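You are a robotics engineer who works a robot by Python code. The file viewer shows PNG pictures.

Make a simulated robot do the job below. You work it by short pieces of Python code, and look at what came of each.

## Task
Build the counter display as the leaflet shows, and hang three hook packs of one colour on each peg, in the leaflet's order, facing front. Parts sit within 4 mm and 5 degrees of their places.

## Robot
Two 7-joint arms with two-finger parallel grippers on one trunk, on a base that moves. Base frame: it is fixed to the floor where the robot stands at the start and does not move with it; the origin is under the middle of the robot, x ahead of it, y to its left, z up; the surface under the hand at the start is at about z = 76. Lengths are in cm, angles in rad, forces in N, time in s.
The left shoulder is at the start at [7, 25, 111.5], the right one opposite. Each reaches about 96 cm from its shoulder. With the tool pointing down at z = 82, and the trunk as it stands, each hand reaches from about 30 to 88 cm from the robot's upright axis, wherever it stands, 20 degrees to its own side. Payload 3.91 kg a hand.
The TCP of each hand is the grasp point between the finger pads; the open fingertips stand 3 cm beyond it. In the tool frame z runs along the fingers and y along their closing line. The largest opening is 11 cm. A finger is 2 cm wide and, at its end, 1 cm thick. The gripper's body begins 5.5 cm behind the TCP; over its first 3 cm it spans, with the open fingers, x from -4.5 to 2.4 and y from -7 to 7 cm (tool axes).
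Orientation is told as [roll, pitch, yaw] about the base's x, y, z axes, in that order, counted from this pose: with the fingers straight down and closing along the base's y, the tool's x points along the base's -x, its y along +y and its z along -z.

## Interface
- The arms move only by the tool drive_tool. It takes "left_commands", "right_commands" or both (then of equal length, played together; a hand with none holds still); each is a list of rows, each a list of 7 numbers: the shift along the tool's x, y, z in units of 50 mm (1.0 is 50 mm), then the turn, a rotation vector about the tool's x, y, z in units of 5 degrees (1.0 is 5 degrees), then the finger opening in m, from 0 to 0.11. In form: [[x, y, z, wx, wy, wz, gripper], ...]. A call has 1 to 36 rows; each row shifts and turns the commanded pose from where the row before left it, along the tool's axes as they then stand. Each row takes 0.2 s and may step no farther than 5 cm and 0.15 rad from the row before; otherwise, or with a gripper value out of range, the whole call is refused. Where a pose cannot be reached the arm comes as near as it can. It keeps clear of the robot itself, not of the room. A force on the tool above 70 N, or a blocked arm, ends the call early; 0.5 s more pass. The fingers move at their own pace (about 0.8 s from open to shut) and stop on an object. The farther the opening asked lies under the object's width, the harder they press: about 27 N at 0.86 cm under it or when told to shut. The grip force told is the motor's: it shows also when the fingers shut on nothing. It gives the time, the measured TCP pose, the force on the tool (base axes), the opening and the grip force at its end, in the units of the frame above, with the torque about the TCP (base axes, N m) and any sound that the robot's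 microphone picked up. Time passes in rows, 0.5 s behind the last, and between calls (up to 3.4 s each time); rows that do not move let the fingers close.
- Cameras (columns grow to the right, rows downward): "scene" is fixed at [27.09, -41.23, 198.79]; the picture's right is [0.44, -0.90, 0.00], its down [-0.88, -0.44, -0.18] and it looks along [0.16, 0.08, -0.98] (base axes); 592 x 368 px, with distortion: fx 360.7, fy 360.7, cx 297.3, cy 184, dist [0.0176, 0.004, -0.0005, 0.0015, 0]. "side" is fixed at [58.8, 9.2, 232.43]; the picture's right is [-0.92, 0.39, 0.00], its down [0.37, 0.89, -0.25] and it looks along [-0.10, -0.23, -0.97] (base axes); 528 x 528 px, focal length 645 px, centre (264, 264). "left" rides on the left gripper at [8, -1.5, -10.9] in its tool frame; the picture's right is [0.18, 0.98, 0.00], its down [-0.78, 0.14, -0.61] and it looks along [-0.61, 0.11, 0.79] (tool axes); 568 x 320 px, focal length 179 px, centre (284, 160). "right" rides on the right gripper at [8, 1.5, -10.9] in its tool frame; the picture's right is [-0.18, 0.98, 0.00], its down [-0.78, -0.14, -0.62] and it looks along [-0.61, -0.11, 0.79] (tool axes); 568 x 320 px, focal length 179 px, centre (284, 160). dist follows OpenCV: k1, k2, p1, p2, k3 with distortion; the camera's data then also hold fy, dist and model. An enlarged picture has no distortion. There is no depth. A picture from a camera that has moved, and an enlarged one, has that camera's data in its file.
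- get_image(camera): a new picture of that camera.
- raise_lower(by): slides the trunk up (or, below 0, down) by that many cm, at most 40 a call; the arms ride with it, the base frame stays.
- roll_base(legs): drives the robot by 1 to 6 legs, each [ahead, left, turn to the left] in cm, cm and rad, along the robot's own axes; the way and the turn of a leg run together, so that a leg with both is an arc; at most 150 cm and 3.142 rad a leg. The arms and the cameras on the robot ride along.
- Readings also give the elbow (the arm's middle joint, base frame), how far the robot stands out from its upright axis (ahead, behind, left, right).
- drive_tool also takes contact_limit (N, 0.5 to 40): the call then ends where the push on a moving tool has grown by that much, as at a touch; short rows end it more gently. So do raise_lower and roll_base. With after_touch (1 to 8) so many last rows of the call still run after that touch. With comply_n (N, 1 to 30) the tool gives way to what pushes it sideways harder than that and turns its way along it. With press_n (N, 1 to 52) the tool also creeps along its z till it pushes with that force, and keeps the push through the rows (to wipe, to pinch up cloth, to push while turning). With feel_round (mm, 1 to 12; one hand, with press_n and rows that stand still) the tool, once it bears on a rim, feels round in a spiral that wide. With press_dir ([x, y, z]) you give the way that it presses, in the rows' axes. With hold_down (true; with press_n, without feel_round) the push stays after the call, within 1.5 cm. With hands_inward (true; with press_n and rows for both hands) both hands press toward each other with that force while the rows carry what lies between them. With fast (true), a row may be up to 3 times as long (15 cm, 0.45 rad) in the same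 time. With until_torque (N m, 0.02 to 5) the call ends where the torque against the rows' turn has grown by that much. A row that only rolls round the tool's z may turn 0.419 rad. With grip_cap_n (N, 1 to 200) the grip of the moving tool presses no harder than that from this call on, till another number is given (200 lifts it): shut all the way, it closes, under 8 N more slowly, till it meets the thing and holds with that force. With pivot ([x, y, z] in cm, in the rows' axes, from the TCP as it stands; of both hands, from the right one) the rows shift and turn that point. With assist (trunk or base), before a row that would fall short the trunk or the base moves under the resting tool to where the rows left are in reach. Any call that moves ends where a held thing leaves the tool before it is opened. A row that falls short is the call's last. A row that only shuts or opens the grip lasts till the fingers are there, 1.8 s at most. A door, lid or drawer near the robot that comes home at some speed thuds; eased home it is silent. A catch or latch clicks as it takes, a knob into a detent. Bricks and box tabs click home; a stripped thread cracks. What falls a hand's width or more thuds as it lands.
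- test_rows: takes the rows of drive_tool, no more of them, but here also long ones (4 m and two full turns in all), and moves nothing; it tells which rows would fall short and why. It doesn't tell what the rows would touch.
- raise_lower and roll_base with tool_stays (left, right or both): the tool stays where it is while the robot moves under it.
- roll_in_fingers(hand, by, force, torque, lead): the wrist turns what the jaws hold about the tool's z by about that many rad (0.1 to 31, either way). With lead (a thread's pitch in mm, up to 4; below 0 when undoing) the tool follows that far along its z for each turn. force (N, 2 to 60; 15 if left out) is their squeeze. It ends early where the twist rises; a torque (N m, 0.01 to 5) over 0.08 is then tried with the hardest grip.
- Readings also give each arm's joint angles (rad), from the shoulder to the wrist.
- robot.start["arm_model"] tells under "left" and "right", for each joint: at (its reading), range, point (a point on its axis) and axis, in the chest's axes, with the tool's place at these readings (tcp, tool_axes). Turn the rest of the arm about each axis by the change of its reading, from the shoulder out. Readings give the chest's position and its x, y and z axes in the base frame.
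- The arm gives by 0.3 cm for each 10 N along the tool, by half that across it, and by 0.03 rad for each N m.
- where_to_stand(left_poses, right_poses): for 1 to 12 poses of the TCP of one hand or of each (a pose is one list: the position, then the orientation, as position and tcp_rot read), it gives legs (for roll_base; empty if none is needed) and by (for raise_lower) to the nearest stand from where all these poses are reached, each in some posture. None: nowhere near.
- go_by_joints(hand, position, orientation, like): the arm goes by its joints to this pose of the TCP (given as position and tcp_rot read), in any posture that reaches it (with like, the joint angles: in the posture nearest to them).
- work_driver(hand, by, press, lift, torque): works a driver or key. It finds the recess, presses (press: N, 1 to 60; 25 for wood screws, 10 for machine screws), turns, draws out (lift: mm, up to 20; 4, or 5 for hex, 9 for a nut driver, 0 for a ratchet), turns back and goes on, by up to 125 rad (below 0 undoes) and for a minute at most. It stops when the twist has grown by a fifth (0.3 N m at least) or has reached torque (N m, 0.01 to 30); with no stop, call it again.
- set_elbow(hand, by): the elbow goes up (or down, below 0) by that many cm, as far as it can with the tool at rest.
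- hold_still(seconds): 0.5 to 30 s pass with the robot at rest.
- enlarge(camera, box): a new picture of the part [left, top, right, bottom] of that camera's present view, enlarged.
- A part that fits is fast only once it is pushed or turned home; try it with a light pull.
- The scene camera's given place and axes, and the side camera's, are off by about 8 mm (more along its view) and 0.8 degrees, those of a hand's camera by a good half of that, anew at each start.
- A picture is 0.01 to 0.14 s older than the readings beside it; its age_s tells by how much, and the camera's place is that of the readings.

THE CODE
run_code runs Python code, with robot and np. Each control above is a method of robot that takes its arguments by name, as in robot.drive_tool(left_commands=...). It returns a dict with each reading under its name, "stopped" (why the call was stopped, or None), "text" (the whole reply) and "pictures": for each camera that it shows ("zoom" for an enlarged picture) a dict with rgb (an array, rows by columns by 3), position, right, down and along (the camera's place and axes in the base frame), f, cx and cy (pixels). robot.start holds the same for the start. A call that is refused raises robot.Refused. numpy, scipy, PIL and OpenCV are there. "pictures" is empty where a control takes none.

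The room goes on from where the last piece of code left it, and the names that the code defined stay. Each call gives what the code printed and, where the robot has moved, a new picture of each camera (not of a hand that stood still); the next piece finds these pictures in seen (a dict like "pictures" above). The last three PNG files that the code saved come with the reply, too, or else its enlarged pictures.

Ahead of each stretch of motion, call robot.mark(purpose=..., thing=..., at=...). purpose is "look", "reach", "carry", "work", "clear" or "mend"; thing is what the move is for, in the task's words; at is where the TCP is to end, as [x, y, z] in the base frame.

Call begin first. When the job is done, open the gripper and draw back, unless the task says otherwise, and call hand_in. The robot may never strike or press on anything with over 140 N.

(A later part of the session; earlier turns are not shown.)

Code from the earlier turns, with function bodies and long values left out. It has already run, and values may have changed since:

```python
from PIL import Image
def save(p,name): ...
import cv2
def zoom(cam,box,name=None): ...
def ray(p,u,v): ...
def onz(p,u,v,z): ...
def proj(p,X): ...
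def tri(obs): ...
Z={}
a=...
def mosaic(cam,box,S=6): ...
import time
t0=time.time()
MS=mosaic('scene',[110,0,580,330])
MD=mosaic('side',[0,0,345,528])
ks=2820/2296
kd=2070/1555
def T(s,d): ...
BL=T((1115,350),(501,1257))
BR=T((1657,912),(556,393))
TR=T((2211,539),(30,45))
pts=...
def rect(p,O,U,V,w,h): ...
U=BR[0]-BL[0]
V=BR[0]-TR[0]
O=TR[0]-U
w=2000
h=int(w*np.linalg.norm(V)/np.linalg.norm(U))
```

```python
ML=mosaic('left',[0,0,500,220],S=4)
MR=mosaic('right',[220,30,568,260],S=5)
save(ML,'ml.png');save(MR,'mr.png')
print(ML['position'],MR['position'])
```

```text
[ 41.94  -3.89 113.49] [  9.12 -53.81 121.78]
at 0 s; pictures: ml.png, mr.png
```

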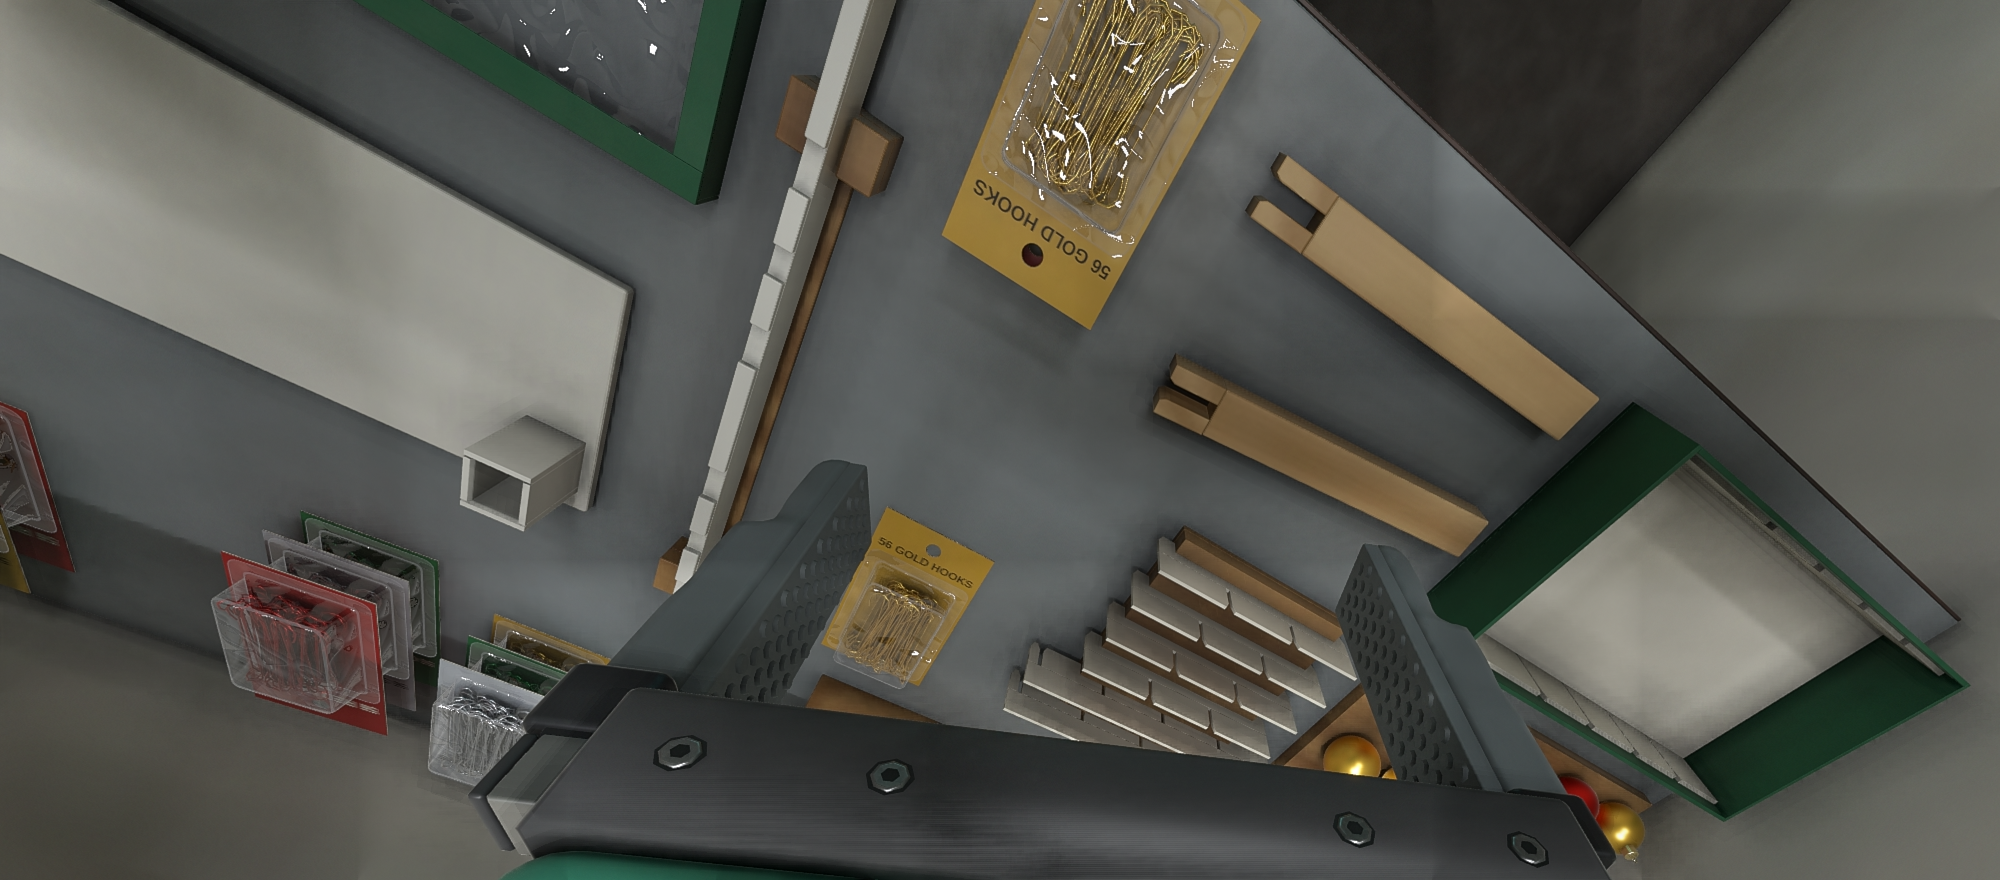

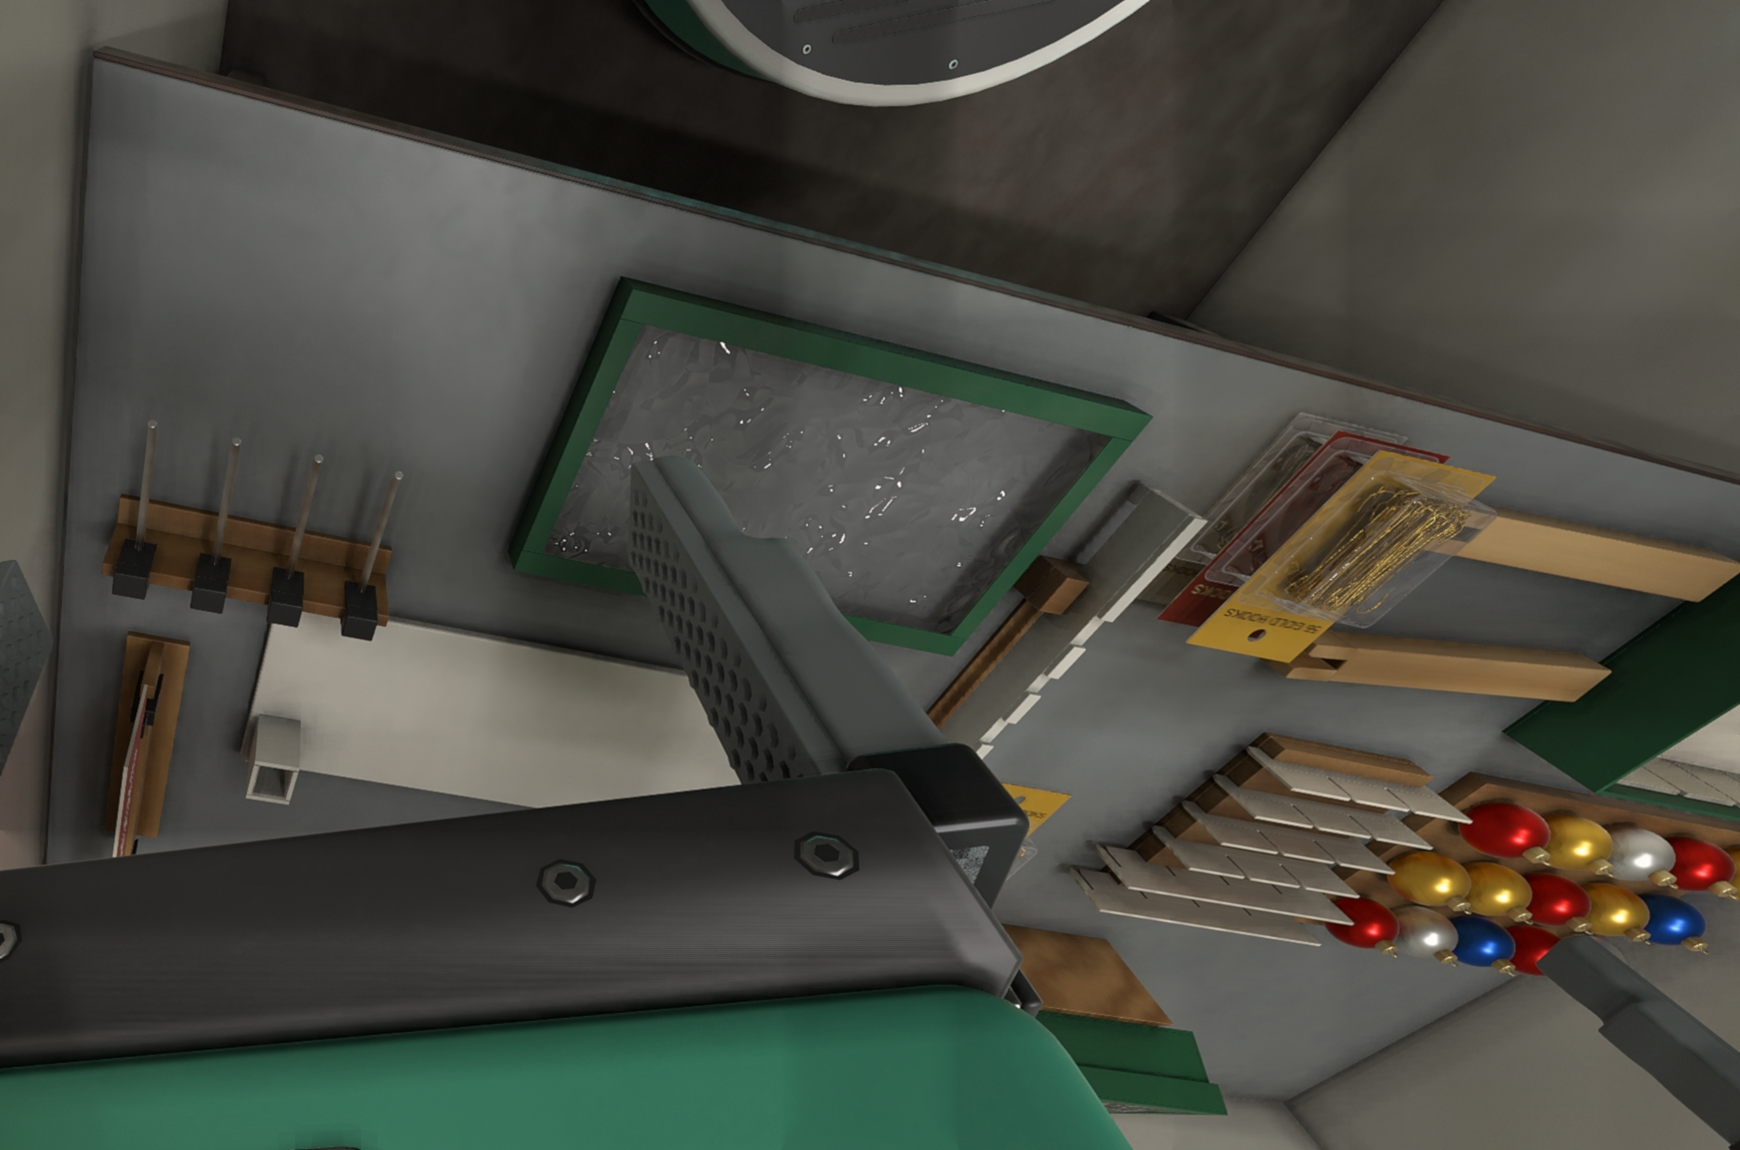

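```python
from scipy.optimize import least_squares
from scipy.spatial.transform import Rotation as Rot
CAM={'S':MS,'D':MD,'L':ML,'R':MR}
SC={'S':ks,'D':kd,'L':1,'R':1}
P={
'gA':dict(S=(757,545),D=(921,1711),L=(994,561),R=(1071,795)),
'gB':dict(D=(925,1581),L=(888,507)),
'gC':dict(S=(941,510),D=(699,1580),L=(822,644)),
'gD':dict(S=(881,443),D=(694,1709),L=(920,685)),
'gH':dict(S=(798,565),D=(899,1645),L=(933,550)),
'dTL':dict(S=(595,683),L=(1091,329),R=(1288,663)),
'dTR':dict(L=(943,235),R=(1187,641)),
'dBL':dict(S=(460,793),L=(1261,20),R=(1495,477),D=(1459,1657)),
'dBR':dict(S=(525,864),R=(1379,450),D=(1454,1525)),
'dH':dict(S=(612,730),L=(1032,255),R=(1257,635)),
'bFR':dict(S=(1268,1208),D=(1027,663)),
'bFL':dict(D=(1017,1314),L=(630,291)),
'bBL':dict(D=(764,1314),L=(587,511)),
'lidFL':dict(D=(1419,1355),R=(1152,416)),
'lidBL':dict(D=(1125,1355),L=(697,204),R=(953,654)),
'p1footB':dict(D=(1225,2156),L=(1461,556),R=(1592,701)),
'p1footF':dict(D=(1275,2150),L=(1488,521),R=(1610,671)),
'p2footB':dict(D=(1380,2136),L=(1559,439),R=(1699,601),S=(316,527)),
'p2footF':dict(L=(1599,399),S=(289,549)),
'BL':dict(S=(1115,350),D=(501,1257)),
'BR':dict(S=(1657,912),D=(556,393)),
'TR':dict(S=(2211,539),D=(30,45)),
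'tip1':dict(S=(1236,1421),R=(152,425)),
'tip2':dict(S=(1194,1369),R=(236,441)),
'redBL':dict(S=(1210,652),D=(586,1163),L=(377,602)),
'redBR':dict(S=(1280,722),D=(587,1040),L=(222,551)),
'boxBR':dict(D=(1143,2207),R=(1594,791)),
}
def crops(items,name,R=30,k=4,cols=8):
    ims=[]
    for lab,p,(u,v) in items:
        M=np.array([[k,0,k*(R-u)],[0,k,k*(R-v)]],float)
        im=cv2.warpAffine(p['rgb'],M,(2*R*k,2*R*k),flags=cv2.INTER_CUBIC).copy()
        c=R*k
        for a,b in [((c-14,c),(c-4,c)),((c+4,c),(c+14,c)),((c,c-14),(c,c-4)),((c,c+4),(c,c+14))]: cv2.line(im,a,b,(255,0,255),1)
        cv2.putText(im,lab,(2,12),cv2.FONT_HERSHEY_SIMPLEX,0.45,(0,255,255),1)
        ims.append(im)
    while len(ims)%cols: ims.append(np.zeros_like(ims[0]))
    Image.fromarray(np.vstack([np.hstack(ims[i:i+cols]) for i in range(0,len(ims),cols)])).save(name)
def adj(p,d):
    q=dict(p);Rm=Rot.from_rotvec(d[3:]).as_matrix()
    q['position']=p['position']+d[:3]
    for k in('right','down','along'): q[k]=Rm@p[k]
    return q
def BA(P):
    names=list(P);cams=list(CAM)
    X0=[tri([(CAM[c],uv[0]*SC[c],uv[1]*SC[c]) for c,uv in P[n].items()])[0] for n in names]
    def res(x,show=False):
        d=x[:24].reshape(4,6);X=x[24:].reshape(-1,3);r=[]
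        C={c:adj(CAM[c],d[i]) for i,c in enumerate(cams)}
        for n,Xn in zip(names,X):
            es=[]
            for c,uv in P[n].items():
                e=proj(C[c],Xn)-np.array(uv)*SC[c]; r+=list(e/1.2); es.append((c,np.round(e,1).tolist()))
            if show: print(n,np.round(Xn,2),es)
        for i,c in enumerate(cams):
            s=1 if c in 'SD' else 0.55
            r+=list(d[i,:3]/(0.6*s))+list(d[i,3:]/(0.009*s))
        return np.array(r)
    s=least_squares(res,np.r_[np.zeros(24),np.ravel(X0)],loss='soft_l1',f_scale=2)
    res(s.x,True);d=s.x[:24].reshape(4,6);print(np.round(d,4))
    return {c:adj(CAM[c],d[i]) for i,c in enumerate(cams)},dict(zip(names,s.x[24:].reshape(-1,3)))
C,XP=BA(P)
crops([(n+c,CAM[c],np.array(uv)*SC[c]) for n in P for c,uv in P[n].items()],'c.png',R=16,k=5,cols=11)
```

```text
gA [66.63 -8.26 75.59] [('S', [-0.7, -1.1]), ('D', [-0.2, -0.6]), ('L', [0.2, -0.4]), ('R', [-0.2, -0.3])]
gB [ 63.94 -14.58  75.7 ] [('D', [0.0, 0.2]), ('L', [-0.2, -0.1])]
gC [ 75.15 -19.3   75.66] [('S', [-0.2, -0.3]), ('D', [-0.1, -0.3]), ('L', [0.3, -0.2])]
gD [ 77.77 -12.91  75.74] [('S', [-1.1, 1.4]), ('D', [-0.6, 0.6]), ('L', [-1.1, 0.4])]
gH [ 66.44 -11.9   75.84] [('S', [0.8, 1.0]), ('D', [0.4, 0.1]), ('L', [0.6, 1.3])]
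dTL [50.88 -4.17 80.34] [('S', [0.1, -0.3]), ('L', [-0.7, 0.5]), ('R', [0.5, -1.3])]
dTR [ 48.27 -10.58  80.35] [('L', [0.3, -0.3]), ('R', [-0.2, 0.6])]
dBL [39.62  0.36 80.39] [('S', [-0.1, 0.9]), ('L', [0.2, 0.7]), ('R', [0.3, -0.5]), ('D', [-0.3, -0.5])]
dBR [37.12 -6.03 80.33] [('S', [-2.2, 2.2]), ('R', [-0.2, 0.7]), ('D', [-1.1, 0.2])]
dH [48.37 -6.93 80.43] [('S', [0.5, 0.2]), ('L', [0.2, -0.0]), ('R', [0.2, 0.0])]
bFR [ 39.22 -62.02  76.63] [('S', [-2.0, 0.8]), ('D', [-1.5, -0.4])]
bFL [ 54.01 -26.19  76.23] [('D', [-0.6, 1.5]), ('L', [-0.9, -0.9])]
bBL [ 66.81 -31.5   76.34] [('D', [-0.1, 0.3]), ('L', [-0.3, -0.2])]
lidFL [ 34.73 -15.45  77.81] [('D', [0.0, 0.0]), ('R', [-0.0, 0.0])]
lidBL [ 49.42 -21.55  77.71] [('D', [0.5, -0.1]), ('L', [0.3, 0.0]), ('R', [-0.4, 0.7])]
p1footB [60.15 18.66 78.09] [('D', [5.4, -0.0]), ('L', [1.4, 1.4]), ('R', [-6.2, 3.2])]
p1footF [57.92 19.31 77.5 ] [('D', [-0.9, 0.1]), ('L', [-0.9, -0.6]), ('R', [1.1, -0.8])]
p2footB [52.75 20.71 77.55] [('D', [-1.3, -0.3]), ('L', [-0.4, -0.6]), ('R', [0.5, -0.8]), ('S', [-0.9, -0.5])]
p2footF [50.35 21.29 78.01] [('L', [0.2, -0.5]), ('S', [0.5, -0.6])]
BL [ 74.8  -29.73 109.08] [('S', [1.1, -0.4]), ('D', [0.7, 0.3])]
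BR [ 58.71 -68.3  109.44] [('S', [0.7, -0.3]), ('D', [0.6, 0.3])]
TR [ 72.55 -74.03 135.17] [('S', [-1.8, 0.3]), ('D', [-1.2, -1.2])]
tip1 [ 25.58 -65.37  79.81] [('S', [0.3, 0.2]), ('R', [0.3, -0.0])]
tip2 [ 27.34 -61.6   79.3 ] [('S', [-0.1, -0.1]), ('R', [-0.1, 0.0])]
redBL [ 72.51 -42.04  80.12] [('S', [4.4, -0.9]), ('D', [2.7, -0.0]), ('L', [0.6, 0.6])]
redBR [ 70.15 -48.59  80.18] [('S', [5.6, -2.6]), ('D', [2.3, 0.5]), ('L', [0.0, -0.6])]
boxBR [64.97 19.04 81.1 ] [('D', [-0.5, -0.1]), ('R', [0.4, -0.6])]
[[-0.3167 -0.1077  0.2292  0.0041 -0.0085  0.0032]
 [ 0.0168 -0.1624 -0.1983 -0.0021  0.0042  0.0041]
 [ 0.0594  0.1095  0.1583  0.0012 -0.0015 -0.0055]
 [ 0.0284 -0.0269 -0.168  -0.0056  0.0056  0.0031]]
at 0 s; pictures: c.png
```

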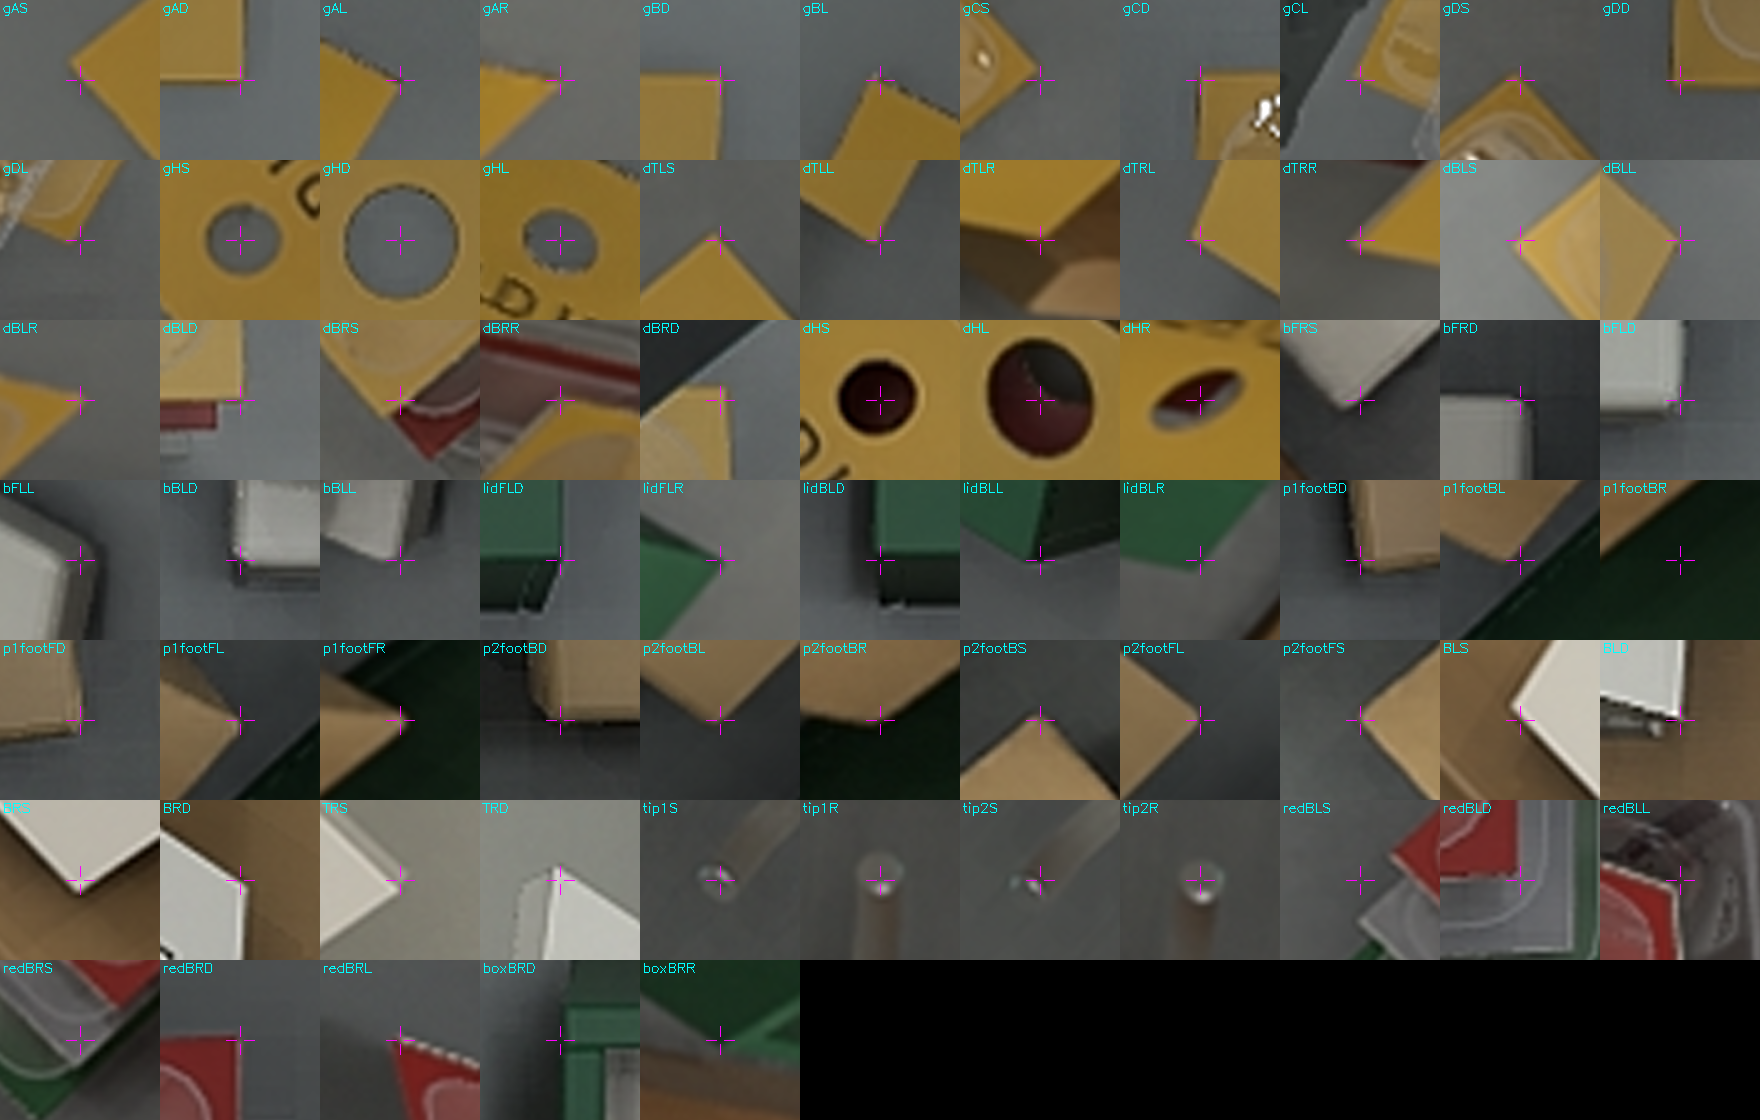

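```python
off=dict(gAS=(-12,-18),gAD=(3,1),gAR=(2,0),gBD=(2,-6),gBL=(-4,-4),gCS=(-2,-12),gCD=(-1,-8),gCL=(-2,-2),gDS=(-4,-6),gDD=(-7,5),gDL=(-4,3),gHS=(4,0),gHD=(2,2),gHL=(0,1),dTLS=(-4,-10),dTLL=(-3,0),dTLR=(2,-3),dTRL=(-8,-2),dTRR=(-10,5),dBLS=(-5,5),dBLL=(-1,0),dBLR=(3,-1),dBLD=(3,0),dBRS=(-17,17),dBRR=(2,0),dBRD=(7,-13),dHS=(-3,-3),dHL=(1,-2),dHR=(-3,0),bFRS=(-15,8),bFRD=(5,-3),bFLD=(0,8),bFLL=(-12,0),lidBLD=(-5,-5),lidBLL=(-7,3),lidBLR=(0,12),lidFLD=(2,-2),lidFLR=(3,0),BLS=(-9,-14),BLD=(-2,-7),BRS=(0,10),BRD=(5,5),TRS=(0,10),TRD=(-5,-12),tip1S=(-4,0),tip1R=(0,-5),tip2S=(-12,2),tip2R=(1,0),redBLS=(32,-23),redBLD=(-2,-4),redBLL=(-3,10),redBRS=(42,-32),redBRD=(0,-4),redBRL=(-7,-2))
P2={n:{c:tuple(np.array(uv)+np.array(off.get(n+c,(0,0)))/5/SC[c]) for c,uv in P[n].items()} for n in P if n!='boxBR'}
del P2['p1footB']['R']
C,XP=BA(P2)
d=XP['bFL']-XP['bFR'];TH=np.arctan2(d[1],d[0])-np.pi/2;print('theta',TH,np.degrees(TH),np.linalg.norm(d))
d=XP['BL']-XP['BR'];print(np.degrees(np.arctan2(d[1],d[0]))-90)
RT=Rot.from_euler('z',TH).as_matrix()
def t2b(p): return np.asarray(p,float)@RT.T
def b2t(p): return np.asarray(p,float)@RT
for n in XP: print(n,np.round(b2t(XP[n]),2),end='; ')
def top(p,z,u0,u1,v0,v1,k,grid=5,lab=True):
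    # picture: up=+u, left=+v
    h=int((u1-u0)*k);w=int((v1-v0)*k)
    vv,uu=np.meshgrid(v1-np.arange(w)/k,u1-np.arange(h)/k)
    X=t2b(np.stack([uu,vv,np.full_like(uu,z)],-1))
    q=proj(p,X).astype(np.float32)
    im=cv2.remap(p['rgb'],q[...,0],q[...,1],cv2.INTER_CUBIC).copy()
    if grid:
        for u in np.arange(np.ceil(u0/grid)*grid,u1,grid):
            y=int(round((u1-u)*k))
            cv2.putText(im,'%g'%u,(0,y),cv2.FONT_HERSHEY_SIMPLEX,0.4,(255,255,0),1)
            for v in np.arange(np.ceil(v0/grid)*grid,v1,grid):
                x=int(round((v1-v)*k)); cv2.drawMarker(im,(x,y),(0,255,255),cv2.MARKER_CROSS,5,1)
        for v in np.arange(np.ceil(v0/grid)*grid,v1,grid):
            cv2.putText(im,'%g'%v,(int((v1-v)*k)-8,h-3),cv2.FONT_HERSHEY_SIMPLEX,0.4,(255,255,0),1)
    return im
Image.fromarray(top(C['D'],75.6,30,110,-60,55,13)).save('t1.png')
Image.fromarray(top(C['S'],75.6,30,110,-60,55,13)).save('t2.png')
```

```text
gA [66.55 -8.27 75.84] [('S', [0.2, 0.2]), ('D', [0.1, -0.1]), ('L', [0.6, 0.2]), ('R', [-0.1, 0.2])]
gB [ 63.85 -14.67  75.84] [('D', [0.0, 0.2]), ('L', [-0.2, -0.1])]
gC [ 75.06 -19.38  75.86] [('S', [0.3, 0.0]), ('D', [0.2, 0.2]), ('L', [-0.2, 0.1])]
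gD [ 77.74 -12.98  75.85] [('S', [-0.3, -0.0]), ('D', [-0.1, 0.1]), ('L', [-0.4, -0.2])]
gH [ 66.39 -11.97  75.87] [('S', [0.0, 0.0]), ('D', [-0.1, -0.4]), ('L', [0.6, 0.1])]
dTL [50.84 -4.2  80.5 ] [('S', [-0.2, 0.6]), ('L', [-0.1, 0.5]), ('R', [0.0, -0.1])]
dTR [ 48.25 -10.68  80.48] [('L', [0.1, -0.2]), ('R', [-0.1, 0.3])]
dBL [39.58  0.32 80.5 ] [('S', [0.1, -0.3]), ('L', [0.6, -0.2]), ('R', [-0.1, -0.0]), ('D', [-0.4, -0.3])]
dBR [36.98 -6.12 80.5 ] [('S', [0.4, 0.4]), ('R', [0.3, -0.2]), ('D', [-0.4, 0.2])]
dH [48.33 -6.96 80.53] [('S', [0.2, 0.0]), ('L', [0.1, -0.1]), ('R', [0.0, 0.1])]
bFR [ 39.04 -61.97  76.78] [('S', [0.3, -0.2]), ('D', [0.3, 0.1])]
bFL [ 53.95 -26.15  76.67] [('D', [0.0, -0.0]), ('L', [0.0, 0.0])]
bBL [ 66.73 -31.52  76.56] [('D', [-0.1, 0.4]), ('L', [-0.4, -0.3])]
lidFL [ 34.68 -15.49  77.95] [('D', [0.1, 0.0]), ('R', [-0.1, 0.1])]
lidBL [ 49.41 -21.61  77.98] [('D', [0.4, 0.1]), ('L', [-0.1, 0.2]), ('R', [-0.3, 0.2])]
p1footB [60.27 18.55 77.87] [('D', [1.4, 0.4]), ('L', [-2.0, 1.0])]
p1footF [57.87 19.23 77.66] [('D', [-0.3, -0.0]), ('L', [-0.2, -0.1]), ('R', [0.3, -0.3])]
p2footB [52.71 20.62 77.69] [('D', [-0.8, -0.5]), ('L', [0.3, -0.4]), ('R', [-0.3, -0.3]), ('S', [-1.4, -0.5])]
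p2footF [50.35 21.27 78.  ] [('L', [0.2, -0.5]), ('S', [0.5, -0.6])]
BL [ 74.72 -29.81 109.23] [('S', [0.1, -0.0]), ('D', [0.1, 0.0])]
BR [ 58.59 -68.44 109.26] [('S', [0.1, -0.0]), ('D', [0.1, 0.0])]
TR [ 72.43 -74.21 135.09] [('S', [-0.2, 0.0]), ('D', [-0.2, -0.1])]
tip1 [ 25.49 -65.27  80.03] [('S', [0.0, 0.0]), ('R', [0.0, -0.0])]
tip2 [ 27.18 -61.44  79.77] [('S', [0.2, 0.1]), ('R', [0.2, -0.0])]
redBL [ 72.52 -42.12  80.38] [('S', [0.0, -0.3]), ('D', [0.0, -0.1]), ('L', [0.0, -0.2])]
redBR [ 70.13 -48.68  80.42] [('S', [-0.3, 0.5]), ('D', [-0.2, -0.1]), ('L', [0.1, 0.3])]
[[ 0.1209 -0.568   0.1463  0.0077 -0.0043  0.0022]
 [-0.0992 -0.0944 -0.236  -0.003   0.0037  0.0034]
 [ 0.0605  0.18    0.2539 -0.0018 -0.0009 -0.006 ]
 [-0.067   0.0101 -0.2225 -0.0057  0.0025  0.0037]]
theta -0.39439147755373116 -22.596967139757336 38.80249935183504
-22.652672524387143
gA [64.62 17.94 75.84]; gB [64.59 10.99 75.84]; gC [76.74 10.95 75.86]; gD [76.76 17.89 75.85]; gH [65.89 14.46 75.87]; dTL [48.56 15.66 80.5 ]; dTR [48.65  8.68 80.48]; dBL [36.42 15.51 80.5 ]; dBR [36.49  8.56 80.5 ]; dH [47.3  12.15 80.53]; bFR [ 59.85 -42.21  76.78]; bFL [59.85 -3.41 76.67]; bBL [73.72 -3.46 76.56]; lidFL [37.97 -0.97 77.95]; lidBL [53.92 -0.96 77.98]; p1footB [48.51 40.28 77.87]; p1footF [46.04 39.99 77.66]; p2footB [40.74 39.29 77.69]; p2footF [38.31 38.98 78.  ]; BL [ 80.43   1.19 109.23]; BR [ 80.39 -40.67 109.26]; TR [ 95.38 -40.68 135.09]; tip1 [ 48.61 -50.47  80.03]; tip2 [ 48.7  -46.28  79.77]; redBL [ 83.14 -11.02  80.38]; redBR [ 83.45 -18.    80.42];
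at 0 s; pictures: t1.png, t2.png
```

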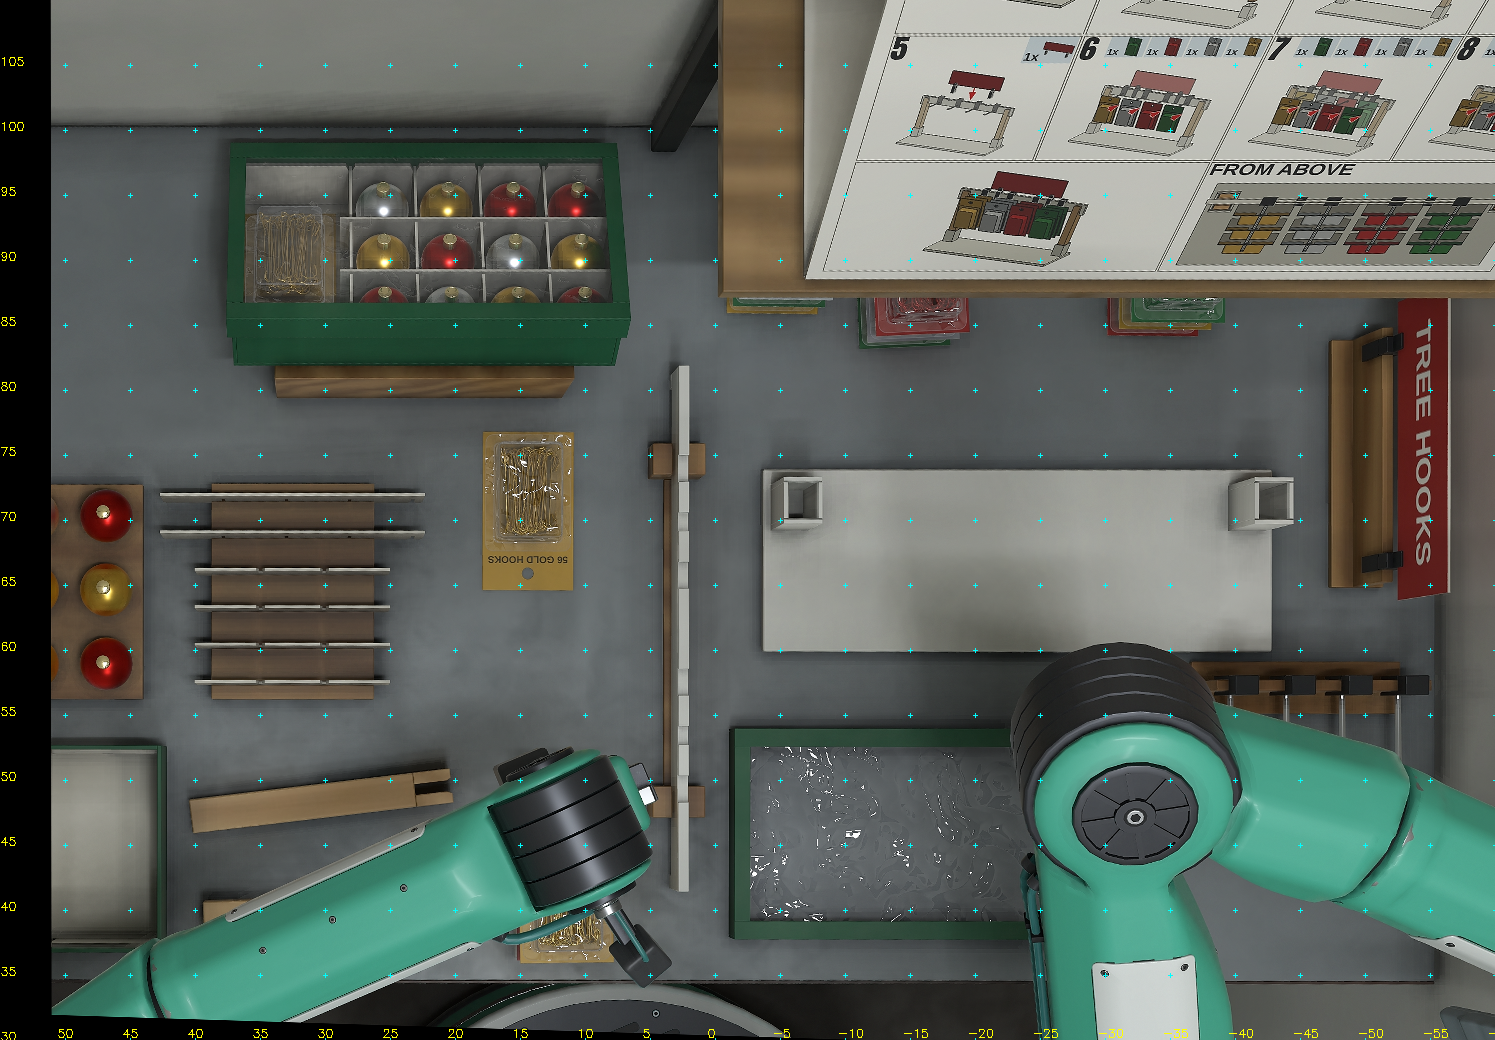

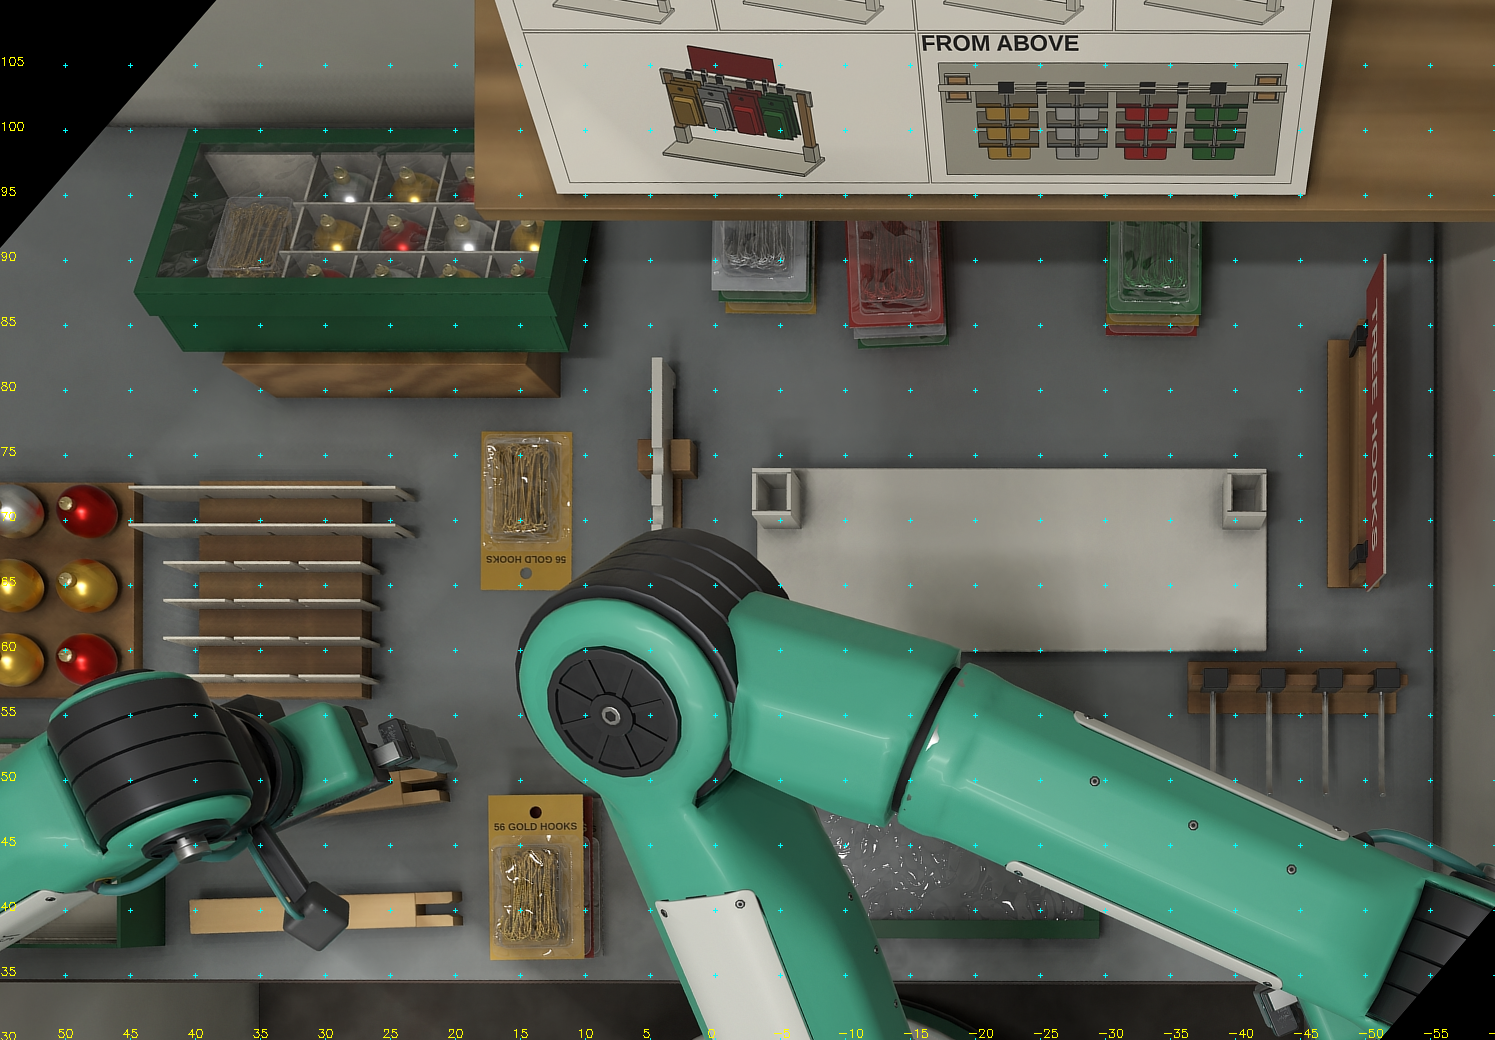

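```python
def panel(ims,name,cols=None):
    cols=cols or len(ims)
    h=max(i.shape[0] for i in ims);w=max(i.shape[1] for i in ims)
    ims=[np.pad(i,((0,h-i.shape[0]+2),(0,w-i.shape[1]+2),(0,0))) for i in ims]
    while len(ims)%cols: ims.append(np.zeros_like(ims[0]))
    Image.fromarray(np.vstack([np.hstack(ims[i:i+cols]) for i in range(0,len(ims),cols)])).save(name)
z=81.2
panel([top(C[c],z,67.5,74,-9,-2.5,60,1) for c in 'SDL']+[top(C[c],z,67.5,74,-43.3,-36.8,60,1) for c in 'SDR'],'a.png',3)
panel([top(C[c],78.1,36,53,18,42,30,1) for c in 'SDLR'],'b.png',2)
```

```text
at 0 s; pictures: a.png, b.png
```

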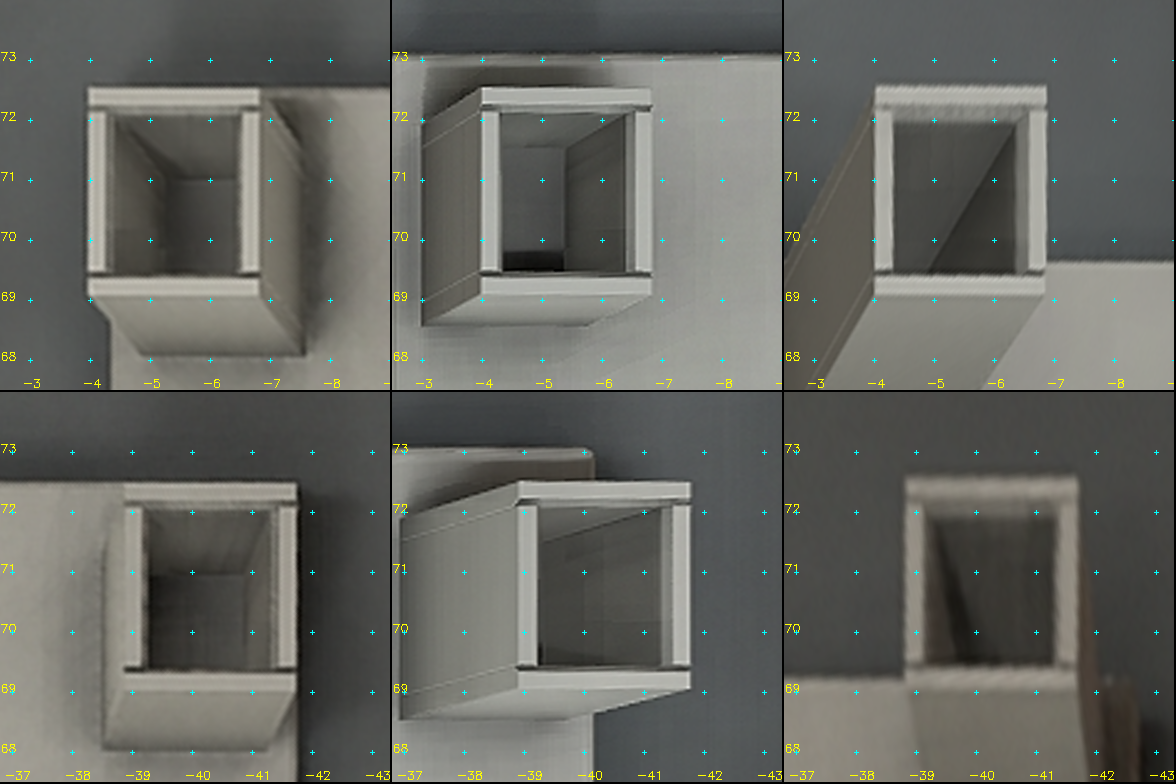

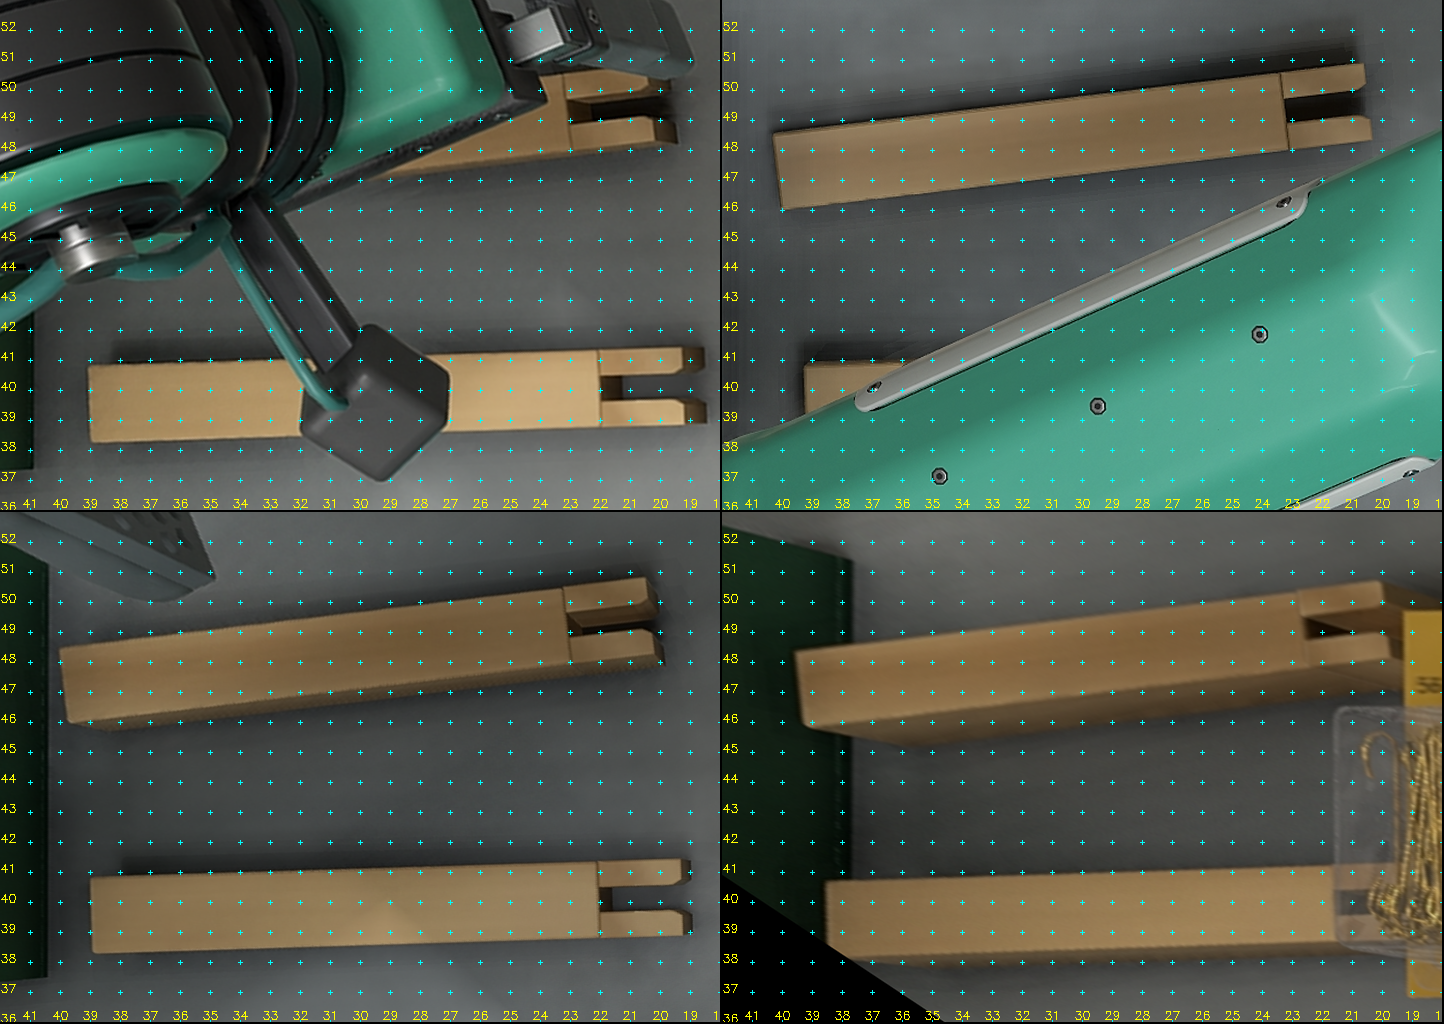

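```python
def plane(p,axis,val,a0,a1,z0,z1,k,grid=1):
    # vertical plane: axis 'v' -> v=val, horizontal coordinate u ; axis 'u' -> u=val, horizontal v (left=+v)
    h=int((z1-z0)*k);w=int((a1-a0)*k)
    aa,zz=np.meshgrid(a1-np.arange(w)/k,z1-np.arange(h)/k)
    c=np.full_like(aa,val)
    X=t2b(np.stack([aa,c,zz] if axis=='v' else [c,aa,zz],-1))
    q=proj(p,X).astype(np.float32)
    im=cv2.remap(p['rgb'],q[...,0],q[...,1],cv2.INTER_CUBIC).copy()
    if grid:
        for z in np.arange(np.ceil(z0/grid)*grid,z1,grid):
            y=int(round((z1-z)*k)); cv2.putText(im,'%g'%z,(0,y),cv2.FONT_HERSHEY_SIMPLEX,0.4,(255,255,0),1)
            for a in np.arange(np.ceil(a0/grid)*grid,a1,grid): cv2.drawMarker(im,(int(round((a1-a)*k)),y),(0,255,255),cv2.MARKER_CROSS,5,1)
        for a in np.arange(np.ceil(a0/grid)*grid,a1,grid): cv2.putText(im,'%g'%a,(int((a1-a)*k)-8,h-3),cv2.FONT_HERSHEY_SIMPLEX,0.4,(255,255,0),1)
    return im
z=80.4
ims=[np.rot90(top(C[c],z,40,84,-1,6,36,1)).copy() for c in 'SDLR']
panel(ims,'a.png',1)
panel([top(C[c],82.5,46,61,-54,-35,36,1) for c in 'SDR'],'b.png',2)
panel([plane(C[c],'v',-49.6,60,88,75,91,28) for c in 'SD']+[top(C[c],88,60,88,-54,-45,16,2) for c in 'SDR'][:0],'c.png',2)
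```

```text
at 0 s; pictures: a.png, b.png, c.png
```

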